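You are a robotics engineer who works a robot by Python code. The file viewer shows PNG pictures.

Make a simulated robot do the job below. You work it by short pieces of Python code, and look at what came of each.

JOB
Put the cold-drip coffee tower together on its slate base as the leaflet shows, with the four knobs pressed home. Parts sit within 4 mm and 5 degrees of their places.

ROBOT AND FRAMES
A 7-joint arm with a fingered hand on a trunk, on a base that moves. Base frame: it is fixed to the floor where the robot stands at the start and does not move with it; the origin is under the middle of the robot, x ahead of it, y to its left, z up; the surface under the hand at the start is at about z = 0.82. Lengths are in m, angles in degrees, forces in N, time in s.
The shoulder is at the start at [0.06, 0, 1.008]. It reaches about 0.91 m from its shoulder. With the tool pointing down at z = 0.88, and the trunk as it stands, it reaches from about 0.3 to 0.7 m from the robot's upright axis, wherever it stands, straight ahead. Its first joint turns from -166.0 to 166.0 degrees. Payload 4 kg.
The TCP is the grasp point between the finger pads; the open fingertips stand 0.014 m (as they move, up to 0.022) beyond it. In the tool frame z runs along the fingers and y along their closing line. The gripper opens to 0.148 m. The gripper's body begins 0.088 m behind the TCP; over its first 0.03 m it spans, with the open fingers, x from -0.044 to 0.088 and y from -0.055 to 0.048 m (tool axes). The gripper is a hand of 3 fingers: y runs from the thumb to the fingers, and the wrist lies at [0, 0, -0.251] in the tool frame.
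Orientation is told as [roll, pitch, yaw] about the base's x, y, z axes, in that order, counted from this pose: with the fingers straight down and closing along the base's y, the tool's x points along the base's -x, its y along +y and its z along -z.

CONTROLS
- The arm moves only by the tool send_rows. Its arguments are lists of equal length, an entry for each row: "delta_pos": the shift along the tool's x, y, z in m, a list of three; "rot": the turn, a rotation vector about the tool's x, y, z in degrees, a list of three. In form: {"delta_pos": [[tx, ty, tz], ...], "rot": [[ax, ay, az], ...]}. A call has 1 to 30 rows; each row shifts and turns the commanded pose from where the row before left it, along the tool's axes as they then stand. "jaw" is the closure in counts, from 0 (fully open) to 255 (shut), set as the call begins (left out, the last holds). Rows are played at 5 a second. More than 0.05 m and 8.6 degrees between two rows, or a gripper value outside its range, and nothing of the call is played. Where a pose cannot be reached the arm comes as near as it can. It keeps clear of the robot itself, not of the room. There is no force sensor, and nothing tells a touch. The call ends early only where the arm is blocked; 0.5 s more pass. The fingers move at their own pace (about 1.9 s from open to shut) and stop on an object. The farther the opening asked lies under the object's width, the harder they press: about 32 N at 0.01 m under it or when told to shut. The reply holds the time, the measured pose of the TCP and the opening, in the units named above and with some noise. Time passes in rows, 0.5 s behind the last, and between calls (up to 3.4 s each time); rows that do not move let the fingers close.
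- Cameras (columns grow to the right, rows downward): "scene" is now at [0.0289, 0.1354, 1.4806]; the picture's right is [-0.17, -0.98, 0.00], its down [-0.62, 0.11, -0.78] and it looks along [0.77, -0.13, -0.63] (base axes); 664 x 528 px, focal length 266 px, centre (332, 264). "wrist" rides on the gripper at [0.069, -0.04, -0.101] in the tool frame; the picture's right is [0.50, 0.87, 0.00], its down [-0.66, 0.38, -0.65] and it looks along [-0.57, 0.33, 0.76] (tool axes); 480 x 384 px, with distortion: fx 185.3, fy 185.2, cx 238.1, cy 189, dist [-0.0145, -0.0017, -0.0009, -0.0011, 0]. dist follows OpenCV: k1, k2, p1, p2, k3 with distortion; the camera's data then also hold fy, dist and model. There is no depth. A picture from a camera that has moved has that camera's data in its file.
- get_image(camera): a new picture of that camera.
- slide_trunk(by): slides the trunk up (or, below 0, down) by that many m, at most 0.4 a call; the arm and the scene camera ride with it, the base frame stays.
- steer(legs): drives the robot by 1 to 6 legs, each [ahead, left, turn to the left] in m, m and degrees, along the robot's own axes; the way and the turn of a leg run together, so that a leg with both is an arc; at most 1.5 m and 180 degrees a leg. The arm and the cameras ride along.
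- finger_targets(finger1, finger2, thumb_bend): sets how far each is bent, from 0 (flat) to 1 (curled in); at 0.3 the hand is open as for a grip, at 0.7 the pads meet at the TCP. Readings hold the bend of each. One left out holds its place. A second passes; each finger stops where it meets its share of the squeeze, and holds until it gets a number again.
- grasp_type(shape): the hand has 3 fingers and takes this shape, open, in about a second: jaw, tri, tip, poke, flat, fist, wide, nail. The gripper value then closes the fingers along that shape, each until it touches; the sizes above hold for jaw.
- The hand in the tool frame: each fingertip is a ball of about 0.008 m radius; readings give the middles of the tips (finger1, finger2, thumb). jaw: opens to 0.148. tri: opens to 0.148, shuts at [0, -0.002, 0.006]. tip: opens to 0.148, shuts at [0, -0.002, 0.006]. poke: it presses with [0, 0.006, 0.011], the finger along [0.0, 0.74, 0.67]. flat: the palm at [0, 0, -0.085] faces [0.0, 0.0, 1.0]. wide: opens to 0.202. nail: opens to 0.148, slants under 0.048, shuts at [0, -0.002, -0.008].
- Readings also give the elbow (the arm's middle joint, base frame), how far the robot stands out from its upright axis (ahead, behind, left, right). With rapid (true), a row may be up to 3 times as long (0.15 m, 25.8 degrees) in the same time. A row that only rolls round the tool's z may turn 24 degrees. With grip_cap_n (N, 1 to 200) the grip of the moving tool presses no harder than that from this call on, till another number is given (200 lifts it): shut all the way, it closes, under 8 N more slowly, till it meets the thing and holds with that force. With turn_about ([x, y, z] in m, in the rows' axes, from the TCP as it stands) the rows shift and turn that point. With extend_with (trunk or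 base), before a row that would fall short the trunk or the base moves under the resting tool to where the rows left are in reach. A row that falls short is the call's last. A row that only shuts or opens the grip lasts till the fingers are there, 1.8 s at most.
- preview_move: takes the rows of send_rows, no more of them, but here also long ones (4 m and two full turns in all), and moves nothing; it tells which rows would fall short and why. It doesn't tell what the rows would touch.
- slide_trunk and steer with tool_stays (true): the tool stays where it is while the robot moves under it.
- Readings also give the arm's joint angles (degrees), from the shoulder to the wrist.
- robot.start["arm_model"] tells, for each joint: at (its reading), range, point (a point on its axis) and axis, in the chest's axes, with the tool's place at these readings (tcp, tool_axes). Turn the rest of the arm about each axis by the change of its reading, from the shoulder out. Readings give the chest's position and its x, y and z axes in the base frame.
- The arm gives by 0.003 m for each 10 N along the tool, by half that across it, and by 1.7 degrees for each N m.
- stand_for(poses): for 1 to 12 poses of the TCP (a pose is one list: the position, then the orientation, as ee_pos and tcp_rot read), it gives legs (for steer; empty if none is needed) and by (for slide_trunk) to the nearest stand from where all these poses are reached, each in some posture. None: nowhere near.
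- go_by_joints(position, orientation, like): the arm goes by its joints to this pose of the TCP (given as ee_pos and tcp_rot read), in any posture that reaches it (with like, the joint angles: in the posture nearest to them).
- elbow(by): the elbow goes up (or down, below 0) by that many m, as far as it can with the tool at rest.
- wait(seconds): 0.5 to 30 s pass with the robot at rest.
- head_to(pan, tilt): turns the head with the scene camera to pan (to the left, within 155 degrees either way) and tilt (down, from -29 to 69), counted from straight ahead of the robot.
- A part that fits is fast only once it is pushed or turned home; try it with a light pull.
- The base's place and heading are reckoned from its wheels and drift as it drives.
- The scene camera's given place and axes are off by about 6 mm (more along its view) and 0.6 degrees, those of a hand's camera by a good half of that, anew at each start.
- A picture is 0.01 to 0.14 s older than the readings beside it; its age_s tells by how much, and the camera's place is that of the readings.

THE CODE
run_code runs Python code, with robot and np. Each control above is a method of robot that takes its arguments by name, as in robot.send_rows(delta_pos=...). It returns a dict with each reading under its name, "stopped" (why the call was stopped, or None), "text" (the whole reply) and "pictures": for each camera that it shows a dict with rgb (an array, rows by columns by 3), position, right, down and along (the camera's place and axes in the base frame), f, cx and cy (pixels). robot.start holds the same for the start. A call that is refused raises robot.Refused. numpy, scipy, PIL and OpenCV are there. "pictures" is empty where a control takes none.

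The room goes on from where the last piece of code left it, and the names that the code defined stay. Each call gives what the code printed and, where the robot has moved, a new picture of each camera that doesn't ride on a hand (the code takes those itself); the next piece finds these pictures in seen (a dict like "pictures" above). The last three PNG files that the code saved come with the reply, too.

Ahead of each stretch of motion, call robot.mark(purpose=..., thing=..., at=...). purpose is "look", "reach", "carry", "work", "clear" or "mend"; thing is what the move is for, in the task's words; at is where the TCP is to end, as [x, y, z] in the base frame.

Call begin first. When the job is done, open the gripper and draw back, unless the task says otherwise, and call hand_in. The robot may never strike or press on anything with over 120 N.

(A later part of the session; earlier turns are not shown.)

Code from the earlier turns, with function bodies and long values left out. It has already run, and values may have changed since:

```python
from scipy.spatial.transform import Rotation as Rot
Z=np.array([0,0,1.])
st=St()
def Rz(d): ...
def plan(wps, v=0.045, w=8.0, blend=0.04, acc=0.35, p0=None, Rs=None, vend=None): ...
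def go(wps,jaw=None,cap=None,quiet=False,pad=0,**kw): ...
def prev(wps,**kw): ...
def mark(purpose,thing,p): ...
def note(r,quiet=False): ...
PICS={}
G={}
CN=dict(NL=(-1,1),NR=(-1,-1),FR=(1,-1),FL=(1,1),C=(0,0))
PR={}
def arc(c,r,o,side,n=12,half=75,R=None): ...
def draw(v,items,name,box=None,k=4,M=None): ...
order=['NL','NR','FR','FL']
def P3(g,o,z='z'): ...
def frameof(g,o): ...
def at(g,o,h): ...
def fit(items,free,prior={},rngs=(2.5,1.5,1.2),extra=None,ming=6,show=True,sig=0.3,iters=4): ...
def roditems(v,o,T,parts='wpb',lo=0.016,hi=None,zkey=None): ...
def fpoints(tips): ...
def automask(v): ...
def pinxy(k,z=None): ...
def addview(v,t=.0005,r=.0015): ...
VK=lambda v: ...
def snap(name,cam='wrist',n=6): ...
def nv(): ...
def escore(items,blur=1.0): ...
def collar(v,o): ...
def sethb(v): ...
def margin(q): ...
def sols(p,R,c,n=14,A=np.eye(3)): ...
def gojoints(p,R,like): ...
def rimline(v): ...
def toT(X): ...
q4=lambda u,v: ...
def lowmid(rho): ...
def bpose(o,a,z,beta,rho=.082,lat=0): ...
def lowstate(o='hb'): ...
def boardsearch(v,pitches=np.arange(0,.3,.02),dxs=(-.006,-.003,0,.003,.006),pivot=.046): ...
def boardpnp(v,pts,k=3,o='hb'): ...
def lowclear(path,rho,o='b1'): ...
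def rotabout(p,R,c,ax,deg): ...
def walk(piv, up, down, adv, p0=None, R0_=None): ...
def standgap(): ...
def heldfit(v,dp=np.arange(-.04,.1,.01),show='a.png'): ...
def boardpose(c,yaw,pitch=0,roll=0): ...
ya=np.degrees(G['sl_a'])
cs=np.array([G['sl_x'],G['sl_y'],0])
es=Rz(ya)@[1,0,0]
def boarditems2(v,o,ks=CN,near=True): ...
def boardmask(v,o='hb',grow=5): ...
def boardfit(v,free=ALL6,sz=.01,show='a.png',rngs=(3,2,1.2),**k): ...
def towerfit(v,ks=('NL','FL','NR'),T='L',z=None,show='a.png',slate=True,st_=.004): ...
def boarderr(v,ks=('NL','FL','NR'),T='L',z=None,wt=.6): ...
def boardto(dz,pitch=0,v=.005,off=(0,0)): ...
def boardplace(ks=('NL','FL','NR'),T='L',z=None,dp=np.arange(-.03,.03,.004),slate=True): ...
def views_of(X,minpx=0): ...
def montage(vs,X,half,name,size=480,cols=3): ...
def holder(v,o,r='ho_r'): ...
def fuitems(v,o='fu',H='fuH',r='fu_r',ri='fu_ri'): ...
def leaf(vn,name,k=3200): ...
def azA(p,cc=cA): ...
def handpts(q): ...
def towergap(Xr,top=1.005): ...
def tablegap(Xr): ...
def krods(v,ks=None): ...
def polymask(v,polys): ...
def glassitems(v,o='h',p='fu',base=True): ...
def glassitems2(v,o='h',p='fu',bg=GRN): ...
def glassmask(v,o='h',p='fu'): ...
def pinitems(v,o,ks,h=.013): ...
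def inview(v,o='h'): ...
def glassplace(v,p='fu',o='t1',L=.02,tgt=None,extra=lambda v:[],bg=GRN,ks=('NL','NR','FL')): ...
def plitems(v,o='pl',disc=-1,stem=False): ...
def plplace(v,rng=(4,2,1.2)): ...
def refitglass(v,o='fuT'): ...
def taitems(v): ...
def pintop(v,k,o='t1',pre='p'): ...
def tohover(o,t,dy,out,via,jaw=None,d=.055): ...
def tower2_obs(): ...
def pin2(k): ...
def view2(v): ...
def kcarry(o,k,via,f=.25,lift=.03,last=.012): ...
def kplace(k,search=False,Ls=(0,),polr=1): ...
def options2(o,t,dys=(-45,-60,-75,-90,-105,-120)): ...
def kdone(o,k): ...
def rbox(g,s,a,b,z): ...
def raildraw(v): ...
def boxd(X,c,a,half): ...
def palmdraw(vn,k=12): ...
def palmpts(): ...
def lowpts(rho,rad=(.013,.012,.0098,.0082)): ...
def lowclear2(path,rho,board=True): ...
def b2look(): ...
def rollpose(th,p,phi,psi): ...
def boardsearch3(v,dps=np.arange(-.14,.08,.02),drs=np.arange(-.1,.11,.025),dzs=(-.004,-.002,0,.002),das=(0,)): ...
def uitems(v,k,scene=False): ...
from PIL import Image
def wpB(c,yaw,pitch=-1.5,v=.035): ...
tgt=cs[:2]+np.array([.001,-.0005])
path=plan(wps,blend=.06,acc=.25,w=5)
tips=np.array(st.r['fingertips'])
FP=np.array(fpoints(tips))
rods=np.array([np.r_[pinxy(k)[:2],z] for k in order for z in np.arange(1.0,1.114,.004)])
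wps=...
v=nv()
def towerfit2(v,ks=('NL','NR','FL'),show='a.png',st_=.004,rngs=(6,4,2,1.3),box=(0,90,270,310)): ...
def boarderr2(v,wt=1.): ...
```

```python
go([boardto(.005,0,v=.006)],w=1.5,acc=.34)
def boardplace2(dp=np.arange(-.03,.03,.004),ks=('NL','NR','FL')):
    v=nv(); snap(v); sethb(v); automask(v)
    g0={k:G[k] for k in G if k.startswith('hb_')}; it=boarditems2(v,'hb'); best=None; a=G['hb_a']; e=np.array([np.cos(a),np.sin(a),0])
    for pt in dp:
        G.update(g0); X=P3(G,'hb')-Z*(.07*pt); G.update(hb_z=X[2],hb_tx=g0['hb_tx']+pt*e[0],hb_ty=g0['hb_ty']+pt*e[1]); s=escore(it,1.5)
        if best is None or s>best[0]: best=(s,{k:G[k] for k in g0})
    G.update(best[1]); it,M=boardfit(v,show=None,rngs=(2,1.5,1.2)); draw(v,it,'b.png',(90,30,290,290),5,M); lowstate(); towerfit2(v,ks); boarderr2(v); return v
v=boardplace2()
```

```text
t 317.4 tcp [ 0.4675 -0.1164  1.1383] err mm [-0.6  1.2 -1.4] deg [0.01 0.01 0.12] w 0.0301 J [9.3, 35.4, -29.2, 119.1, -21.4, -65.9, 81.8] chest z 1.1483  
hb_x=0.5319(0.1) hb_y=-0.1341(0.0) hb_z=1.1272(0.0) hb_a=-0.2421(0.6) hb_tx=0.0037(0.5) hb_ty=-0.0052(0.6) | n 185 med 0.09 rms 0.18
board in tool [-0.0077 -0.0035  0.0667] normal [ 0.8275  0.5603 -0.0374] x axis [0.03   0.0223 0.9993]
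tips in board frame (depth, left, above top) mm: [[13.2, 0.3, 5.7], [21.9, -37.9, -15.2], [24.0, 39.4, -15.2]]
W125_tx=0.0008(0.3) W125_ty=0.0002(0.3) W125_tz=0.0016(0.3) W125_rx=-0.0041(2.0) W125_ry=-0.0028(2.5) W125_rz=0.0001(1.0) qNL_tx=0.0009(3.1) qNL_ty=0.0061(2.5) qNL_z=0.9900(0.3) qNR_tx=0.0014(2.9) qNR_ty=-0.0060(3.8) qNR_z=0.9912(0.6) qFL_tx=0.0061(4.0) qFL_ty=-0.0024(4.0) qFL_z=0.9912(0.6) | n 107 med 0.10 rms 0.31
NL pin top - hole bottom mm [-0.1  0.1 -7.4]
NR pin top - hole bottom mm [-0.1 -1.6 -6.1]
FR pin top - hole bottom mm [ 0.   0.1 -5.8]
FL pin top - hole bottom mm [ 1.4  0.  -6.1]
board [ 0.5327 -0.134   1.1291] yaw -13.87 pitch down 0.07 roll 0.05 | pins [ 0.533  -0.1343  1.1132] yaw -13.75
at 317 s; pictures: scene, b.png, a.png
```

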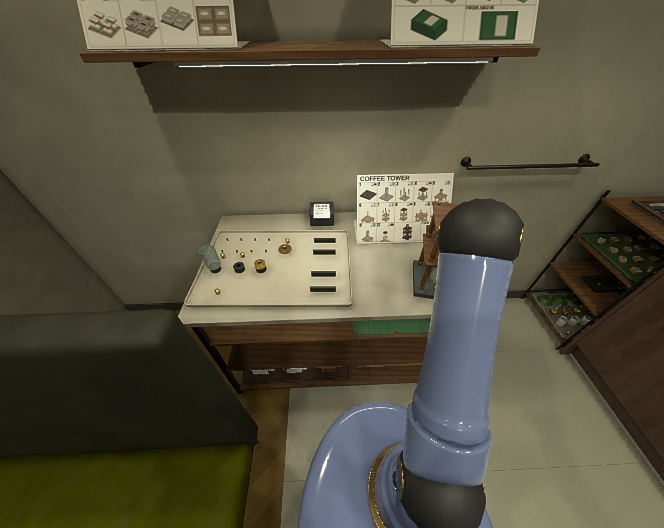

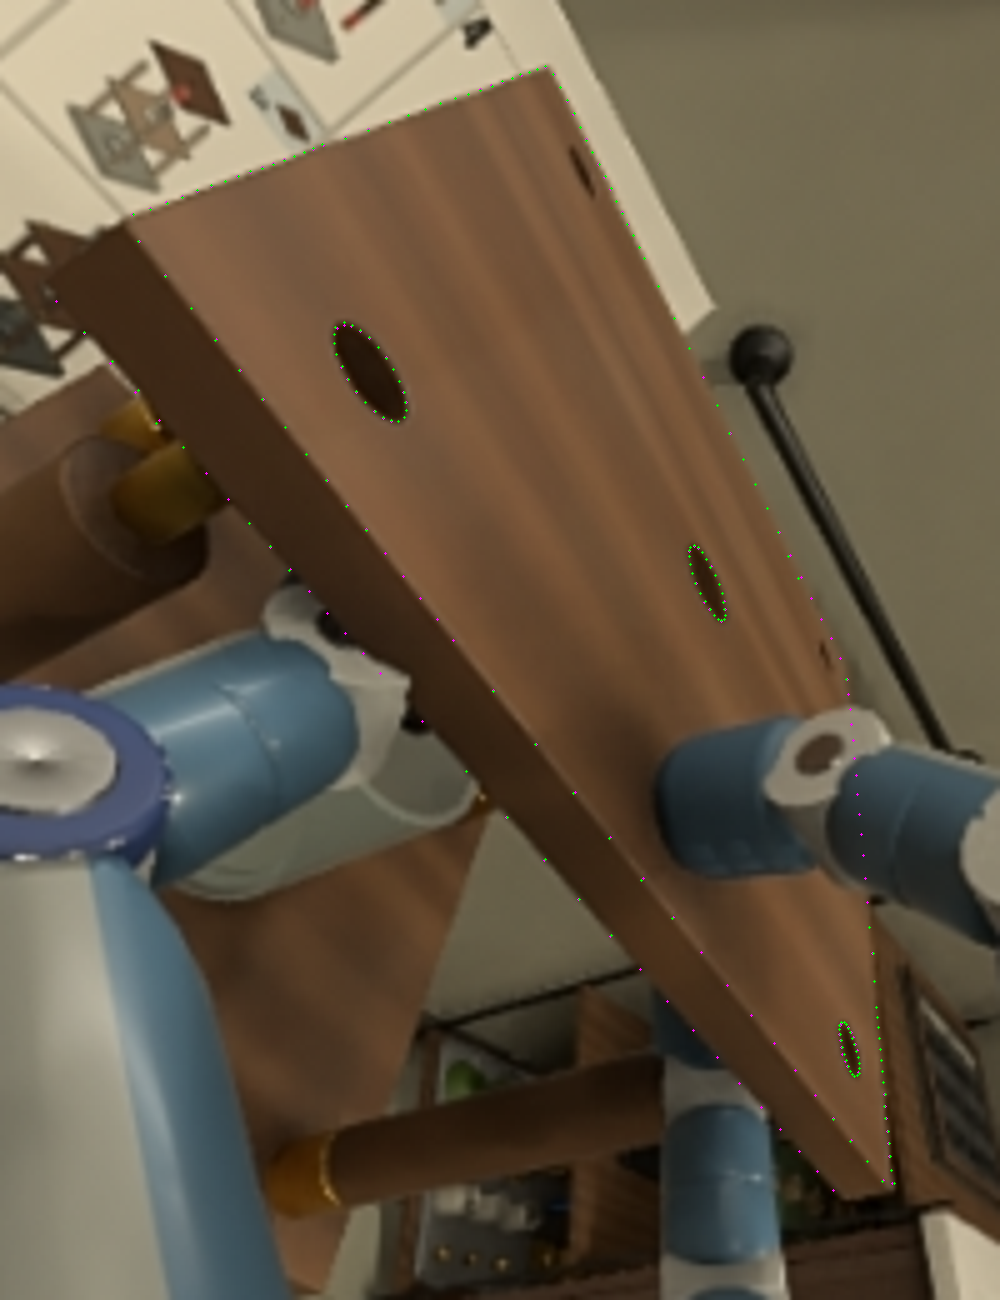

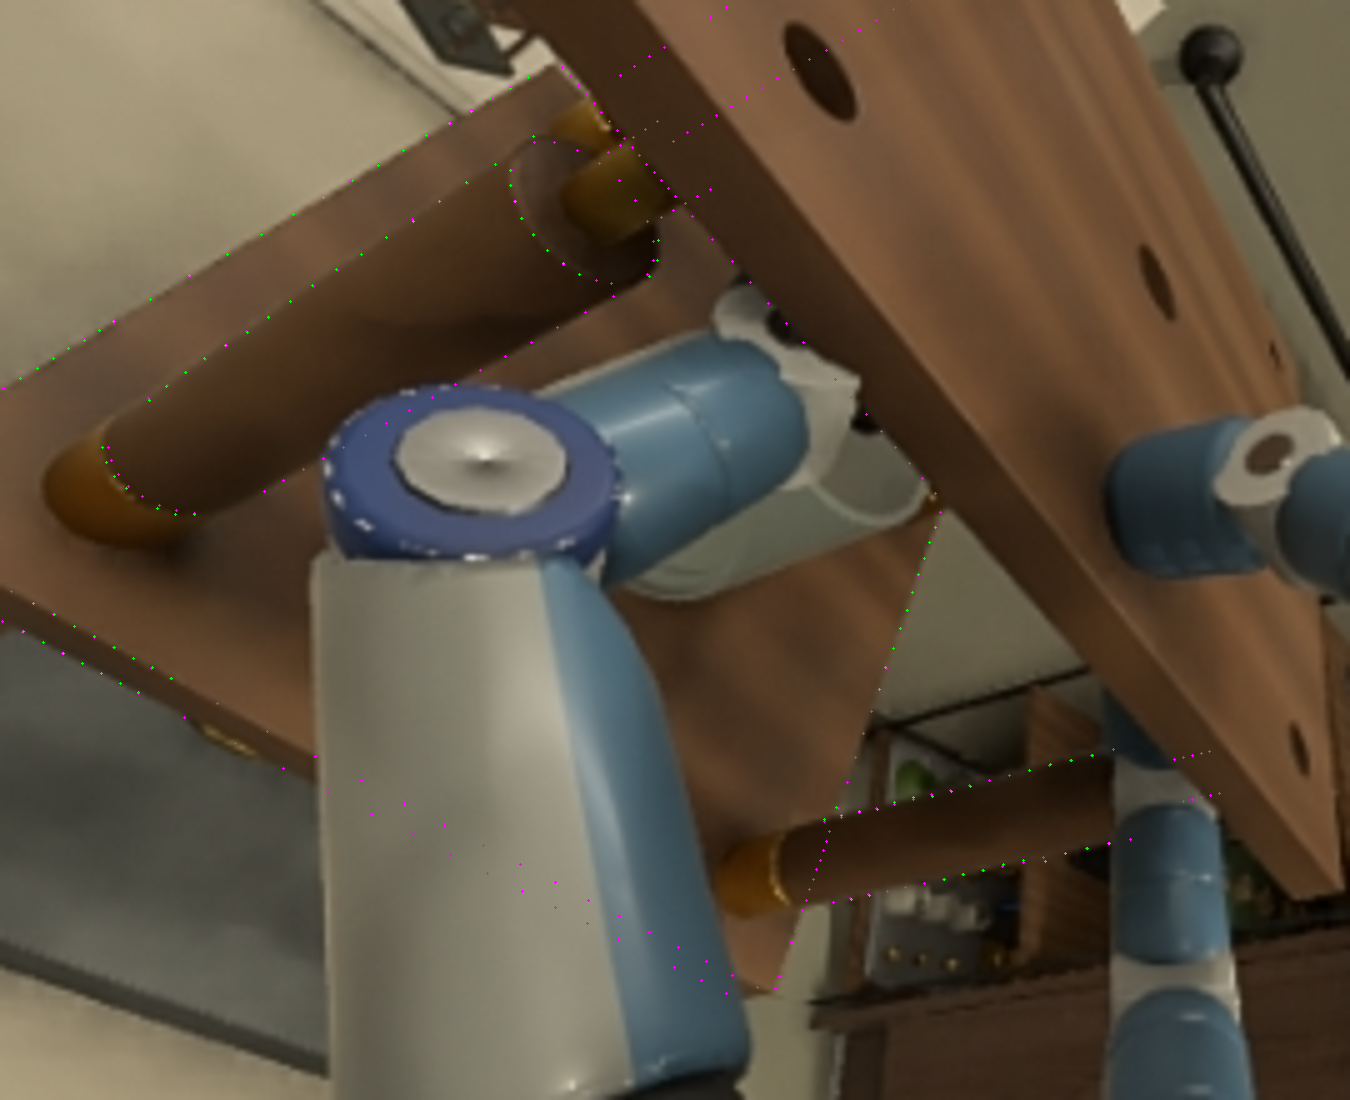

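```python
go([boardto(-.008,0,v=.004)],w=1.5,acc=.5)
v=boardplace2(dp=np.arange(-.09,.03,.004))
```

```text
t 318.7 tcp [ 0.4681 -0.118   1.1261] err mm [-0.2  0.1  0.8] deg [-0.03  0.09 -0.2 ] w 0.0301 J [9.8, 37.5, -28.6, 119.1, -20.5, -67.7, 81.3] chest z 1.1483  
hb_x=0.5316(0.1) hb_y=-0.1361(0.0) hb_z=1.1158(0.0) hb_a=-0.2441(0.6) hb_tx=0.0025(0.5) hb_ty=-0.0035(0.6) | n 174 med 0.12 rms 0.21
board in tool [-0.0076 -0.0035  0.0667] normal [ 0.8281  0.5592 -0.0387] x axis [0.0312 0.0229 0.9993]
tips in board frame (depth, left, above top) mm: [[13.1, 0.3, 5.7], [21.8, -37.9, -15.3], [24.0, 39.4, -15.1]]
W126_tx=0.0015(0.3) W126_ty=0.0012(0.3) W126_tz=-0.0002(0.3) W126_rx=-0.0009(2.1) W126_ry=0.0011(2.6) W126_rz=0.0024(1.0) qNL_tx=-0.0033(3.2) qNL_ty=0.0049(2.4) qNL_z=0.9896(0.2) qNR_tx=0.0000(3.0) qNR_ty=-0.0060(3.9) qNR_z=0.9912(0.6) qFL_tx=0.0061(4.0) qFL_ty=-0.0024(4.0) qFL_z=0.9912(0.6) | n 97 med 0.10 rms 0.20
NL pin top - hole bottom mm [-1.   0.7  5.4]
NR pin top - hole bottom mm [-0.7 -0.8  7.2]
FR pin top - hole bottom mm [-0.4  0.9  8. ]
FL pin top - hole bottom mm [1.  0.8 7.6]
board [ 0.5332 -0.1348  1.1156] yaw -13.85 pitch down 0.24 roll 0.10 | pins [ 0.5329 -0.1343  1.1131] yaw -13.69
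at 319 s; pictures: scene, b.png, a.png
```

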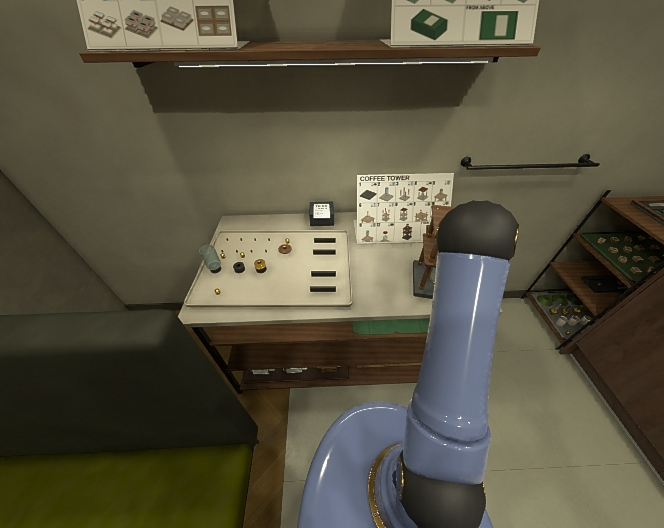

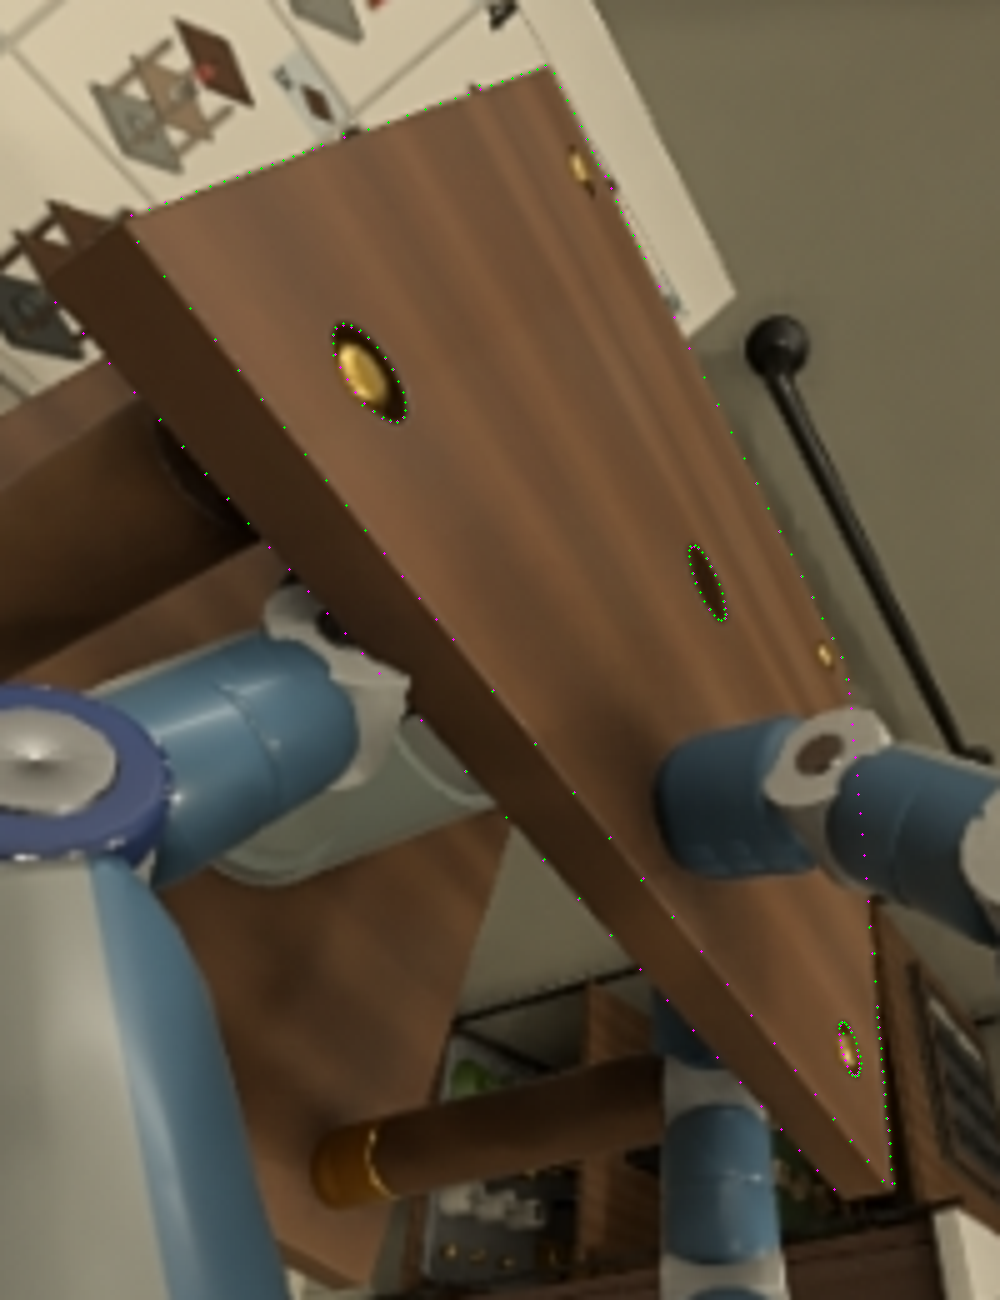

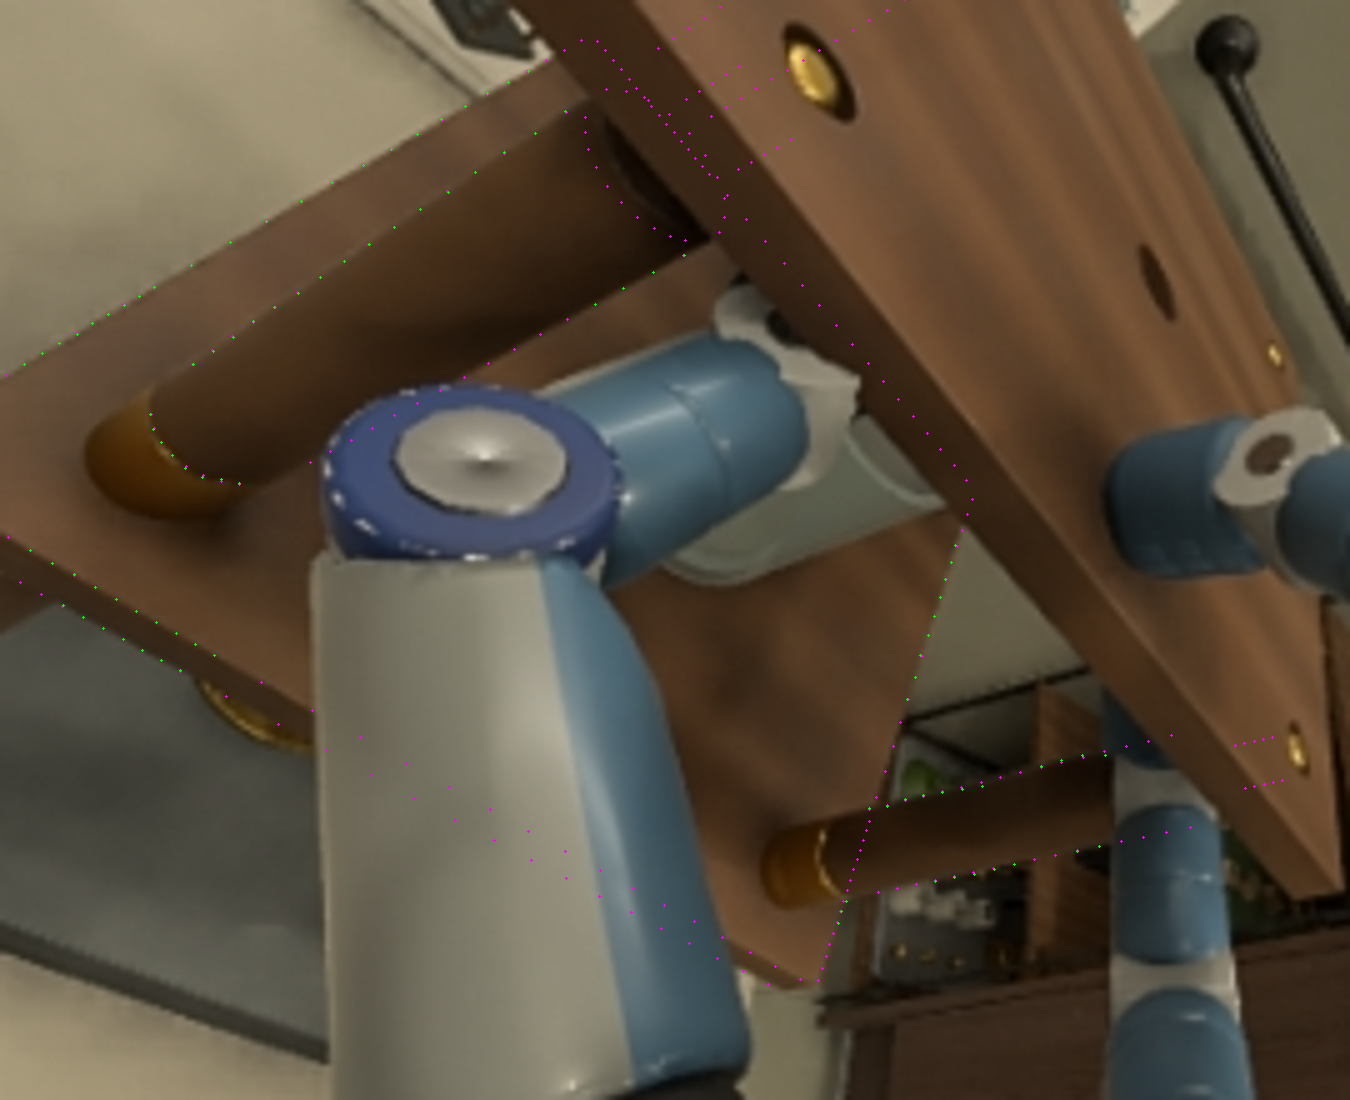

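```python
go([boardto(-.0186,0,v=.004)],w=1.5,acc=.5)
v=boardplace2(dp=np.arange(-.06,.03,.004))
print(st.r['finger bends'] if 'finger bends' in st.r else {k:st.r[k] for k in st.r if k not in('pictures','text')})
```

```text
t 319.7 tcp [ 0.4681 -0.1178  1.1156] err mm [0.2 0.1 2.1] deg [ 0.09  0.19 -0.13] w 0.0305 J [10.3, 39.2, -28.0, 118.8, -19.7, -69.2, 80.8] chest z 1.1484  
hb_x=0.5319(0.1) hb_y=-0.1350(0.0) hb_z=1.1054(0.0) hb_a=-0.2407(0.6) hb_tx=-0.0013(0.5) hb_ty=0.0014(0.6) | n 169 med 0.10 rms 0.25
board in tool [-0.0073 -0.0034  0.0667] normal [ 0.8296  0.557  -0.0397] x axis [0.0325 0.0228 0.9992]
tips in board frame (depth, left, above top) mm: [[13.1, 0.3, 5.5], [21.7, -37.8, -15.6], [24.0, 39.4, -15.3]]
W127_tx=0.0017(0.3) W127_ty=0.0004(0.3) W127_tz=0.0005(0.2) W127_rx=-0.0000(2.0) W127_ry=0.0023(2.5) W127_rz=0.0006(1.1) qNL_tx=-0.0022(3.3) qNL_ty=0.0042(2.5) qNL_z=0.9895(0.2) qNR_tx=0.0003(3.1) qNR_ty=-0.0062(3.9) qNR_z=0.9912(0.6) qFL_tx=0.0061(4.0) qFL_ty=-0.0024(4.0) qFL_z=0.9912(0.6) | n 94 med 0.11 rms 0.21
NL pin top - hole bottom mm [-1.2  0.6 15.6]
NR pin top - hole bottom mm [-1.2 -0.9 17. ]
FR pin top - hole bottom mm [-1.   0.6 17.3]
FL pin top - hole bottom mm [ 0.6  0.5 17.3]
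board [ 0.5336 -0.1345  1.1058] yaw -13.76 pitch down 0.04 roll -0.09 | pins [ 0.5329 -0.1344  1.1131] yaw -13.69
{'stopped': None, 'time_s': 319.7, 'ee_pos': [0.3969, -0.284, 1.1156], 'tcp_rot': [85.9, 56.0, -128.5], 'width': 0.0305, 'shape': 'fingers', 'bend': [0.78, 0.49, 0.5], 'fingertips': [[-0.0049, -0.0022, -0.0053], [-0.0434, 0.0179, 0.0041], [0.0, -0.046, 0.0064]], 'joint angles': [10.3, 39.2, -28.0, 118.8, -19.7, -69.2, 80.8], 'elbow': [0.1589, 0.0483, 1.3886], "joints allow a turn about the tool's z of": [240.0, -340.0], 'trunk travel left (down, up)': [-0.585, 0.005], 'robot x, y, heading': [-0.0955, 0.2097, -21.2], 'stands out': [0.66, 0.343, 0.328, 0.342], 'chest position': [-0.0948, 0.2072, 1.1484], 'chest axes': [[0.9335, -0.3585, 0.0002], [0.3585, 0.9335, -0.0001], [-0.0001, 0.0002, 1.0]], 'head pan, tilt': [-2.9, 45.1]}
at 320 s; pictures: scene, b.png, a.png
```

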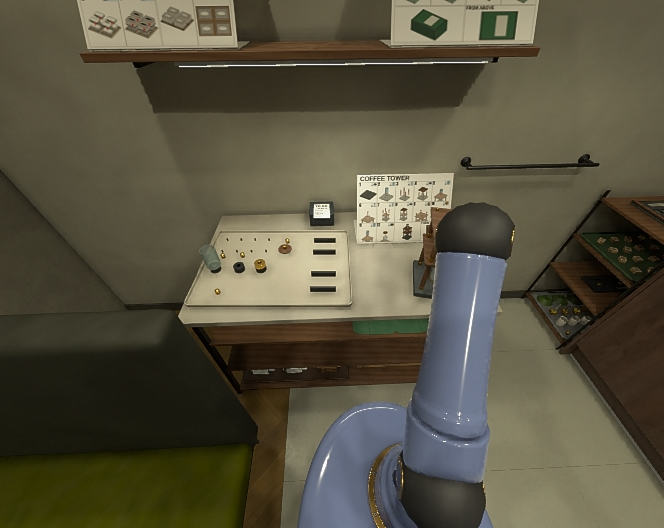

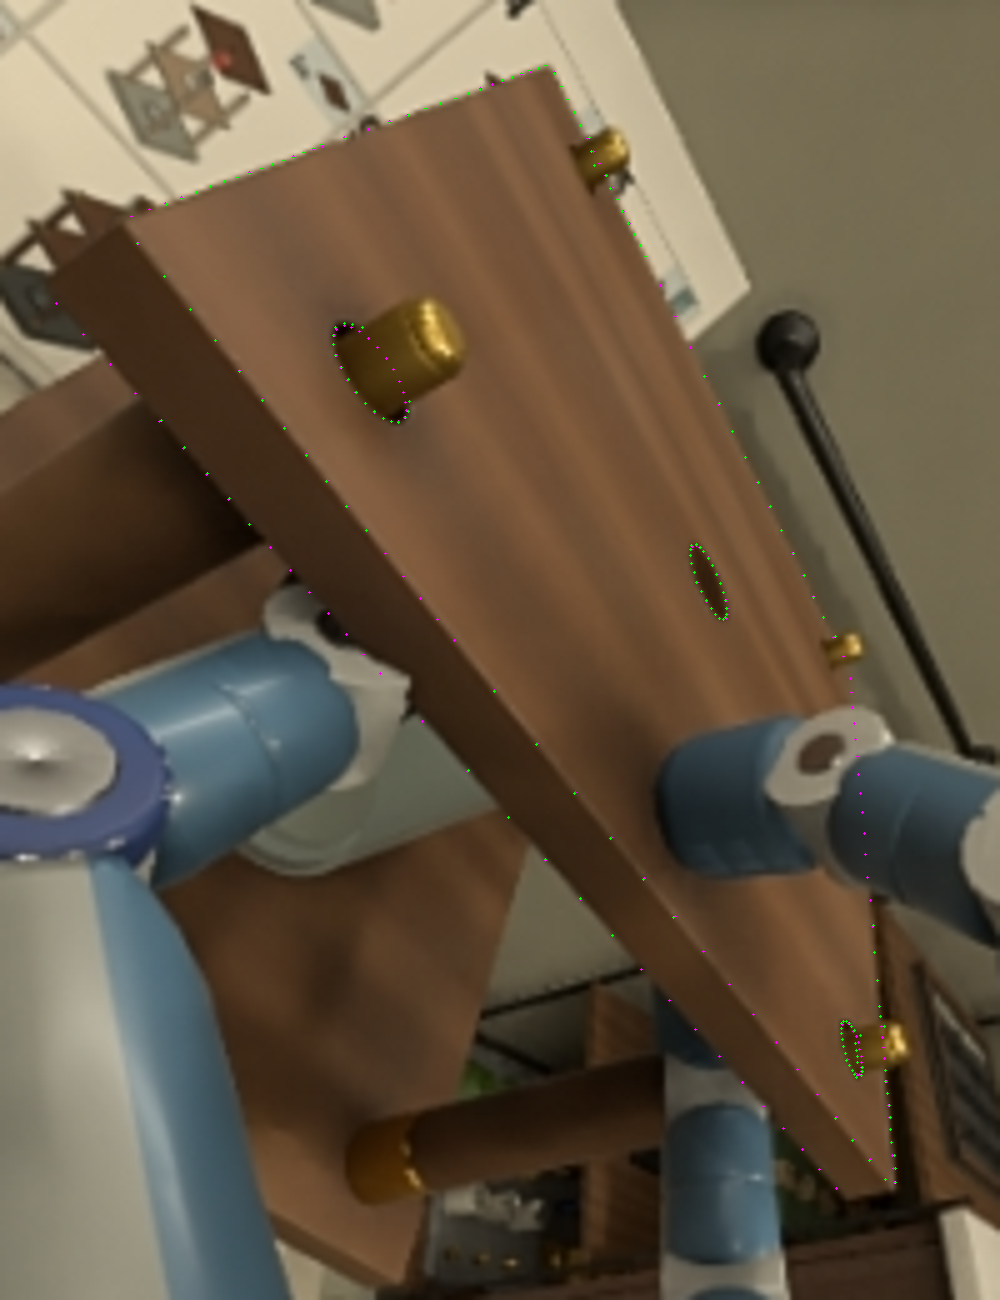

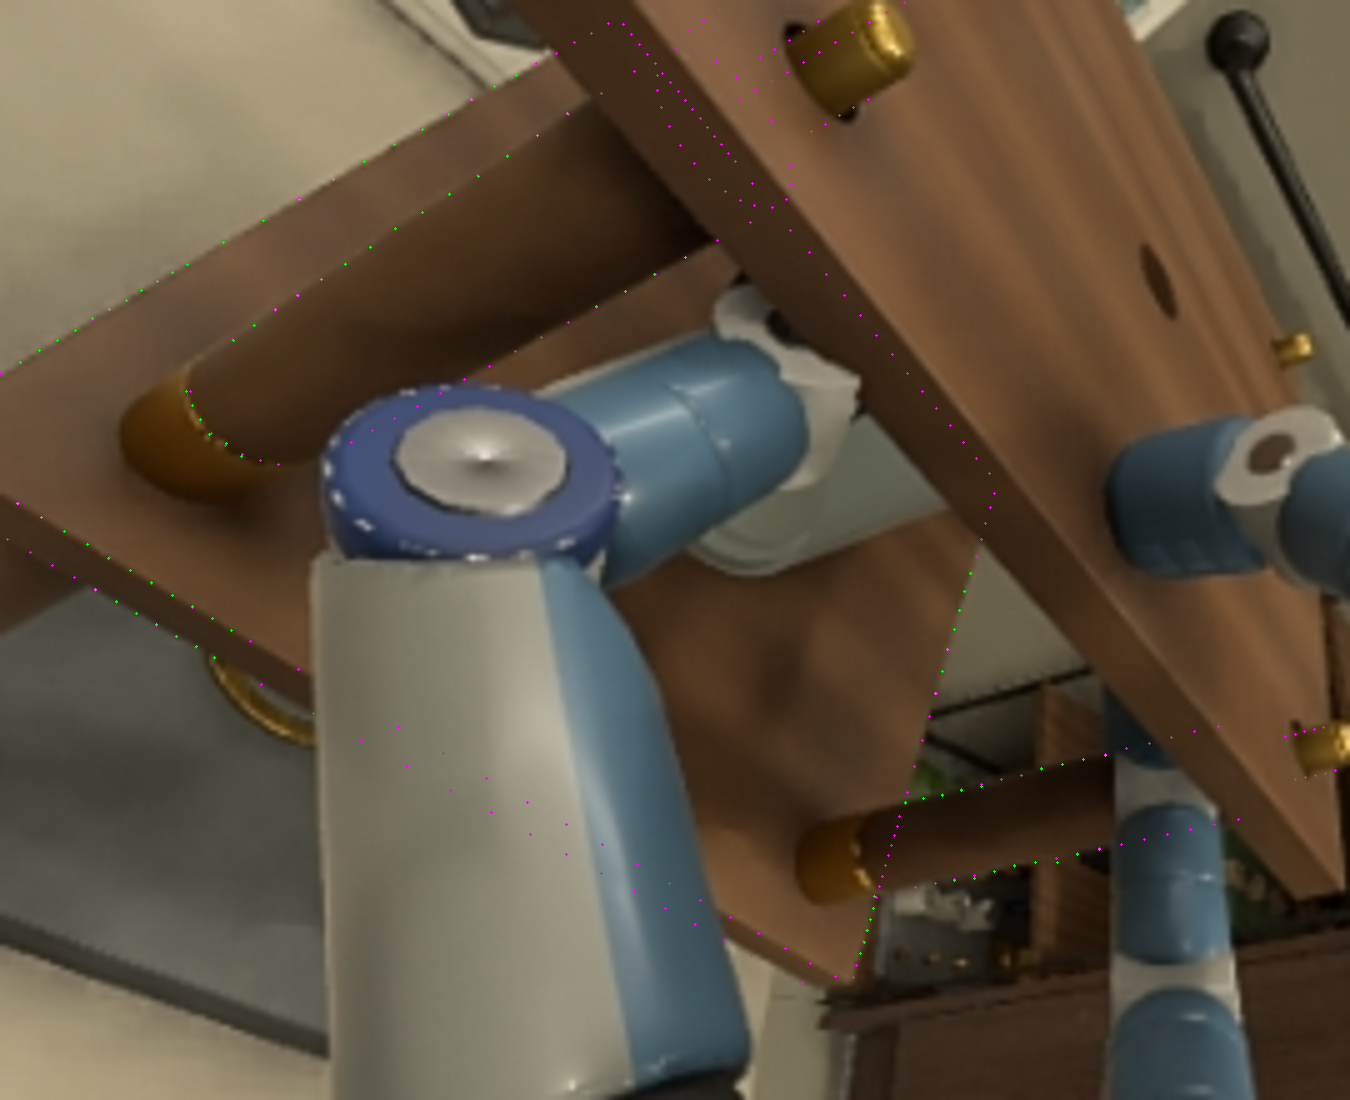

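```python
G.update(t2_x=st.bc[0],t2_y=st.bc[1],t2_z=st.bc[2],t2_a=np.radians(-13.75),t2_tx=0.,t2_ty=0.)
pw=st.p-es*.065+np.array([0,0,-.002]) if len(es)==3 else None
mark('clear','second board',pw)
note(robot.finger_targets(finger1=.55,finger2=.48,thumb_bend=.485))
go([(st.p-es*.004+np.array([0,0,-.002]),None,.004)])
v=nv(); snap(v); print(st.r['bend'])
for a in('x','y','z','a','tx','ty'): G['hb_'+a]=G['t2_'+a]
it,M=boardfit(v); lowstate()
```

```text
t 321.0 tcp [ 0.4685 -0.1183  1.114 ] err mm [ 0.6 -0.4  0.5] deg [ 0.17  0.11 -0.21] w 0.058 J [10.3, 39.5, -27.9, 118.8, -19.5, -69.4, 80.8] chest z 1.1483  
t 322.5 tcp [ 0.4639 -0.1177  1.1115] err mm [-0.2 -0.8  0. ] deg [ 0.15  0.06 -0.29] w 0.0583 J [10.5, 39.4, -28.0, 119.7, -19.6, -70.3, 80.6] chest z 1.1483  
[0.55, 0.5, 0.48]
hb_x=0.5314(0.1) hb_y=-0.1328(0.0) hb_z=1.1076(0.0) hb_a=-0.2679(0.7) hb_tx=0.0311(0.5) hb_ty=-0.0058(0.5) | n 184 med 0.14 rms 0.25
board in tool [-0.0003 -0.0023  0.0699] normal [ 0.8317  0.5552 -0.0066] x axis [-0.0092  0.0256  0.9996]
tips in board frame (depth, left, above top) mm: [[21.3, -1.3, 37.8], [23.8, -45.6, -16.8], [20.5, 37.1, -24.6]]
at 323 s; pictures: scene, a.png
```

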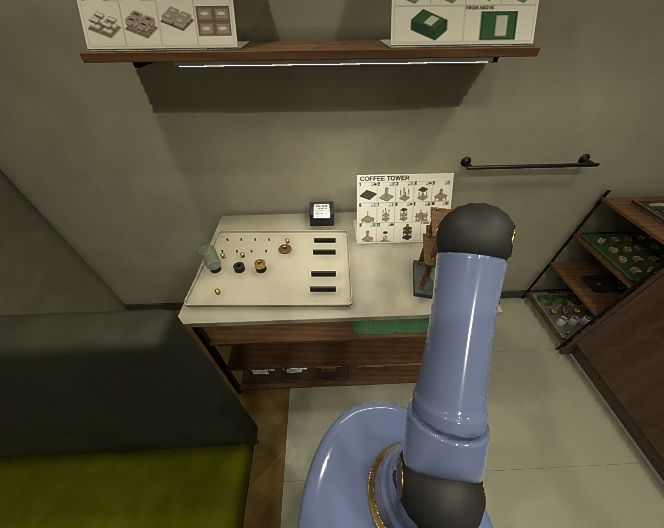

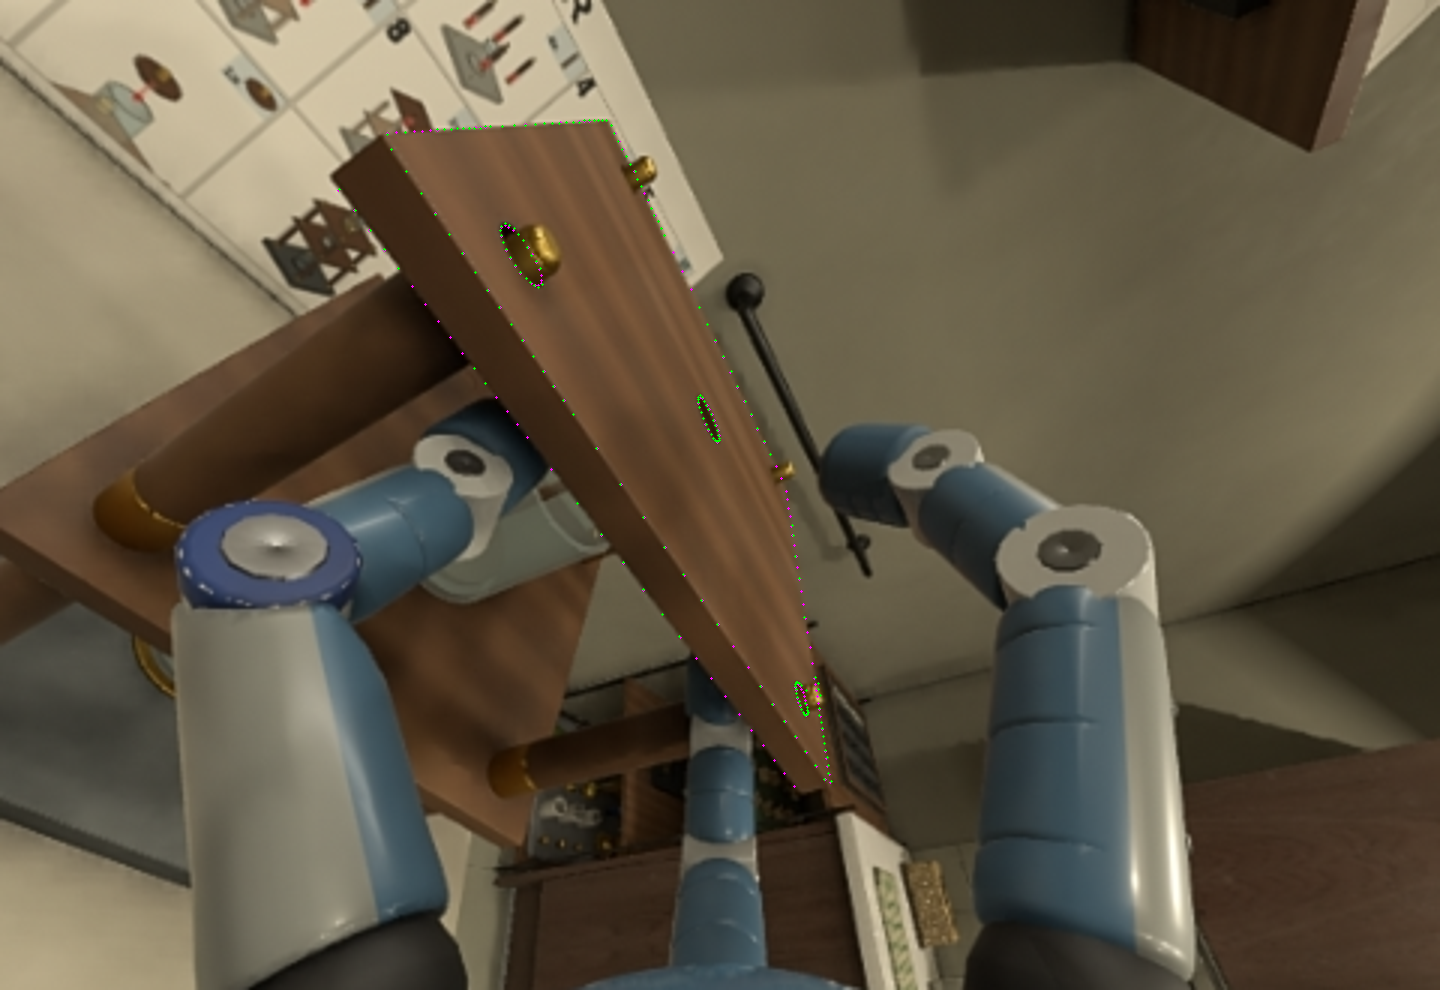

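```python
print(st.r['fingertips'], st.r['bend'])
for L in st.log[-3:]: print(L['time_s'],L['bend'],L['fingertips'])
towerfit2(v,st_=.03,rngs=(8,6,4,2,1.3),box=(0,40,290,300)); boarderr2(v)
Image.fromarray(PICS[v]['rgb']).resize((1440,1152),Image.LANCZOS).save('b.png')
```

```text
[[0.031, 0.0181, 0.0059], [-0.039, 0.0247, 0.0076], [0.0004, -0.0485, 0.0066]] [0.55, 0.5, 0.48]
319.7 [0.78, 0.49, 0.5] [[-0.0049, -0.0022, -0.0053], [-0.0434, 0.0179, 0.0041], [0.0, -0.046, 0.0064]]
321.0 [0.55, 0.49, 0.48] [[0.0302, 0.0165, 0.0061], [-0.0405, 0.025, 0.0061], [0.0004, -0.0485, 0.0066]]
322.5 [0.55, 0.5, 0.48] [[0.031, 0.0181, 0.0059], [-0.039, 0.0247, 0.0076], [0.0004, -0.0485, 0.0066]]
W128_tx=0.0010(0.4) W128_ty=0.0004(0.3) W128_tz=0.0011(0.3) W128_rx=0.0004(2.8) W128_ry=-0.0002(2.6) W128_rz=0.0012(0.8) qNL_tx=-0.0016(5.8) qNL_ty=0.0285(3.2) qNL_z=0.9903(0.3) qNR_tx=-0.0070(10.0) qNR_ty=0.0117(20.2) qNR_z=0.9912(0.6) qFL_tx=0.0061(30.0) qFL_ty=-0.0024(30.0) qFL_z=0.9912(0.6) | n 106 med 0.07 rms 0.18
NL pin top - hole bottom mm [-1.9  0.  11.5]
NR pin top - hole bottom mm [ 0.5 -3.1 12.1]
FR pin top - hole bottom mm [ 2.6 -0.4 16.4]
FL pin top - hole bottom mm [ 0.8  0.4 16.5]
board [ 0.5325 -0.1324  1.1087] yaw -15.29 pitch down 1.80 roll -0.13 | pins [ 0.5327 -0.1331  1.1132] yaw -14.29
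at 323 s; pictures: a.png, b.png
```

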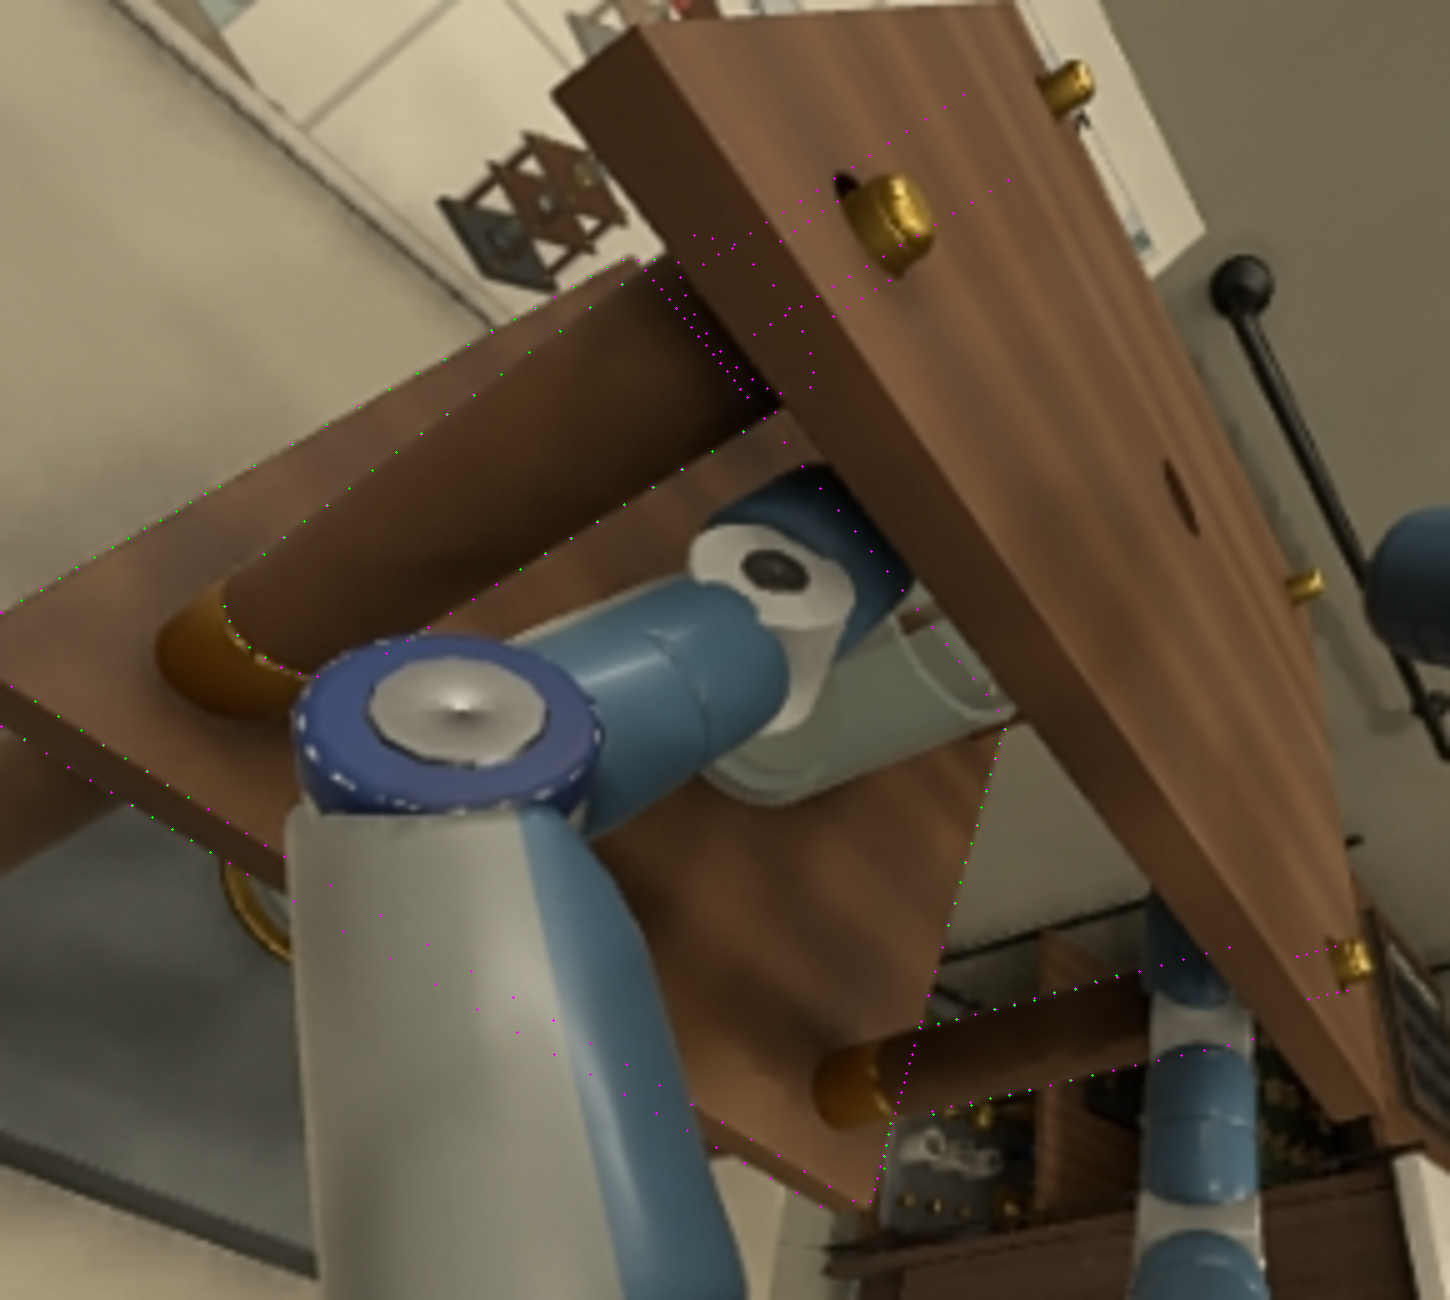

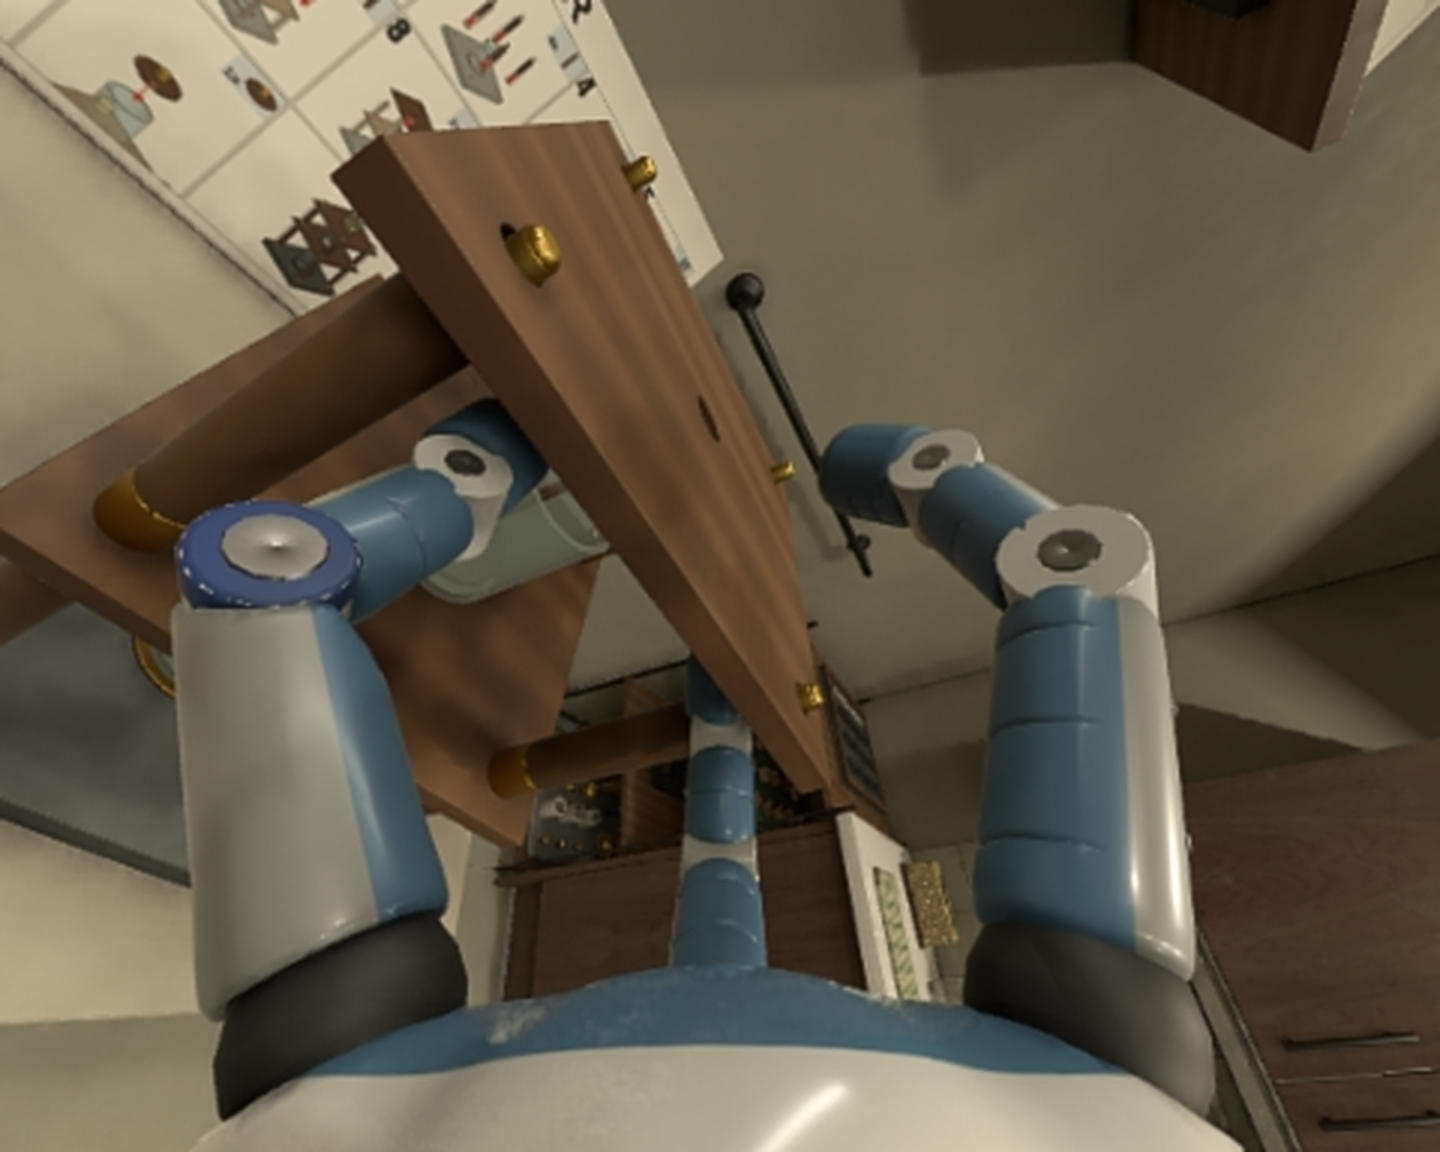

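```python
go([(st.p+np.array([0,0,-.0085]),None,.003)],acc=.5)
v=nv(); snap(v); print(st.r['bend'],st.r['fingertips'])
for a in('x','y','z','a','tx','ty'): G['hb_'+a]=G['t2_'+a]
G['hb_x']-=.001; G['hb_z']-=.001
it,M=boardfit(v,rngs=(6,4,3,2,1.2),show='b.png'); lowstate()
towerfit2(v,st_=.03,rngs=(8,6,4,2,1.3),box=(0,30,290,300)); boarderr2(v)
```

```text
t 323.7 tcp [ 0.4635 -0.1168  1.1028] err mm [-0.5  0.1 -0.2] deg [ 0.14  0.   -0.28] w 0.0583 J [9.8, 41.3, -28.6, 119.5, -18.7, -71.7, 80.8] chest z 1.1491  
[0.55, 0.48, 0.48] [[0.031, 0.0181, 0.0059], [-0.0428, 0.0238, 0.0062], [0.0004, -0.0485, 0.0066]]
hb_x=0.5312(0.1) hb_y=-0.1347(0.0) hb_z=1.1056(0.0) hb_a=-0.2484(0.6) hb_tx=0.0008(0.5) hb_ty=-0.0004(0.5) | n 165 med 0.15 rms 0.24
board in tool [0.0037 0.0036 0.0694] normal [ 0.8294  0.5575 -0.0367] x axis [0.0267 0.0261 0.9993]
tips in board frame (depth, left, above top) mm: [[22.7, 2.7, 33.0], [21.1, -43.2, -25.0], [20.8, 40.9, -29.5]]
W129_tx=0.0011(0.2) W129_ty=0.0006(0.2) W129_tz=0.0005(0.2) W129_rx=0.0011(1.7) W129_ry=-0.0003(1.3) W129_rz=0.0016(0.7) qNL_tx=-0.0058(5.2) qNL_ty=0.0022(2.6) qNL_z=0.9900(0.3) qNR_tx=-0.0111(8.9) qNR_ty=-0.0020(22.1) qNR_z=0.9912(0.6) qFL_tx=0.0061(30.0) qFL_ty=-0.0024(30.0) qFL_z=0.9912(0.6) | n 113 med 0.09 rms 0.17
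NL pin top - hole bottom mm [-0.9 -0.6 15.5]
NR pin top - hole bottom mm [-1.  -1.6 16.9]
FR pin top - hole bottom mm [ 0.8  0.3 17.2]
FL pin top - hole bottom mm [ 1.6  0.4 16.8]
board [ 0.5323 -0.1339  1.1061] yaw -14.14 pitch down 0.05 roll 0.08 | pins [ 0.5324 -0.1343  1.1132] yaw -13.79
at 324 s; pictures: scene, b.png, a.png
```

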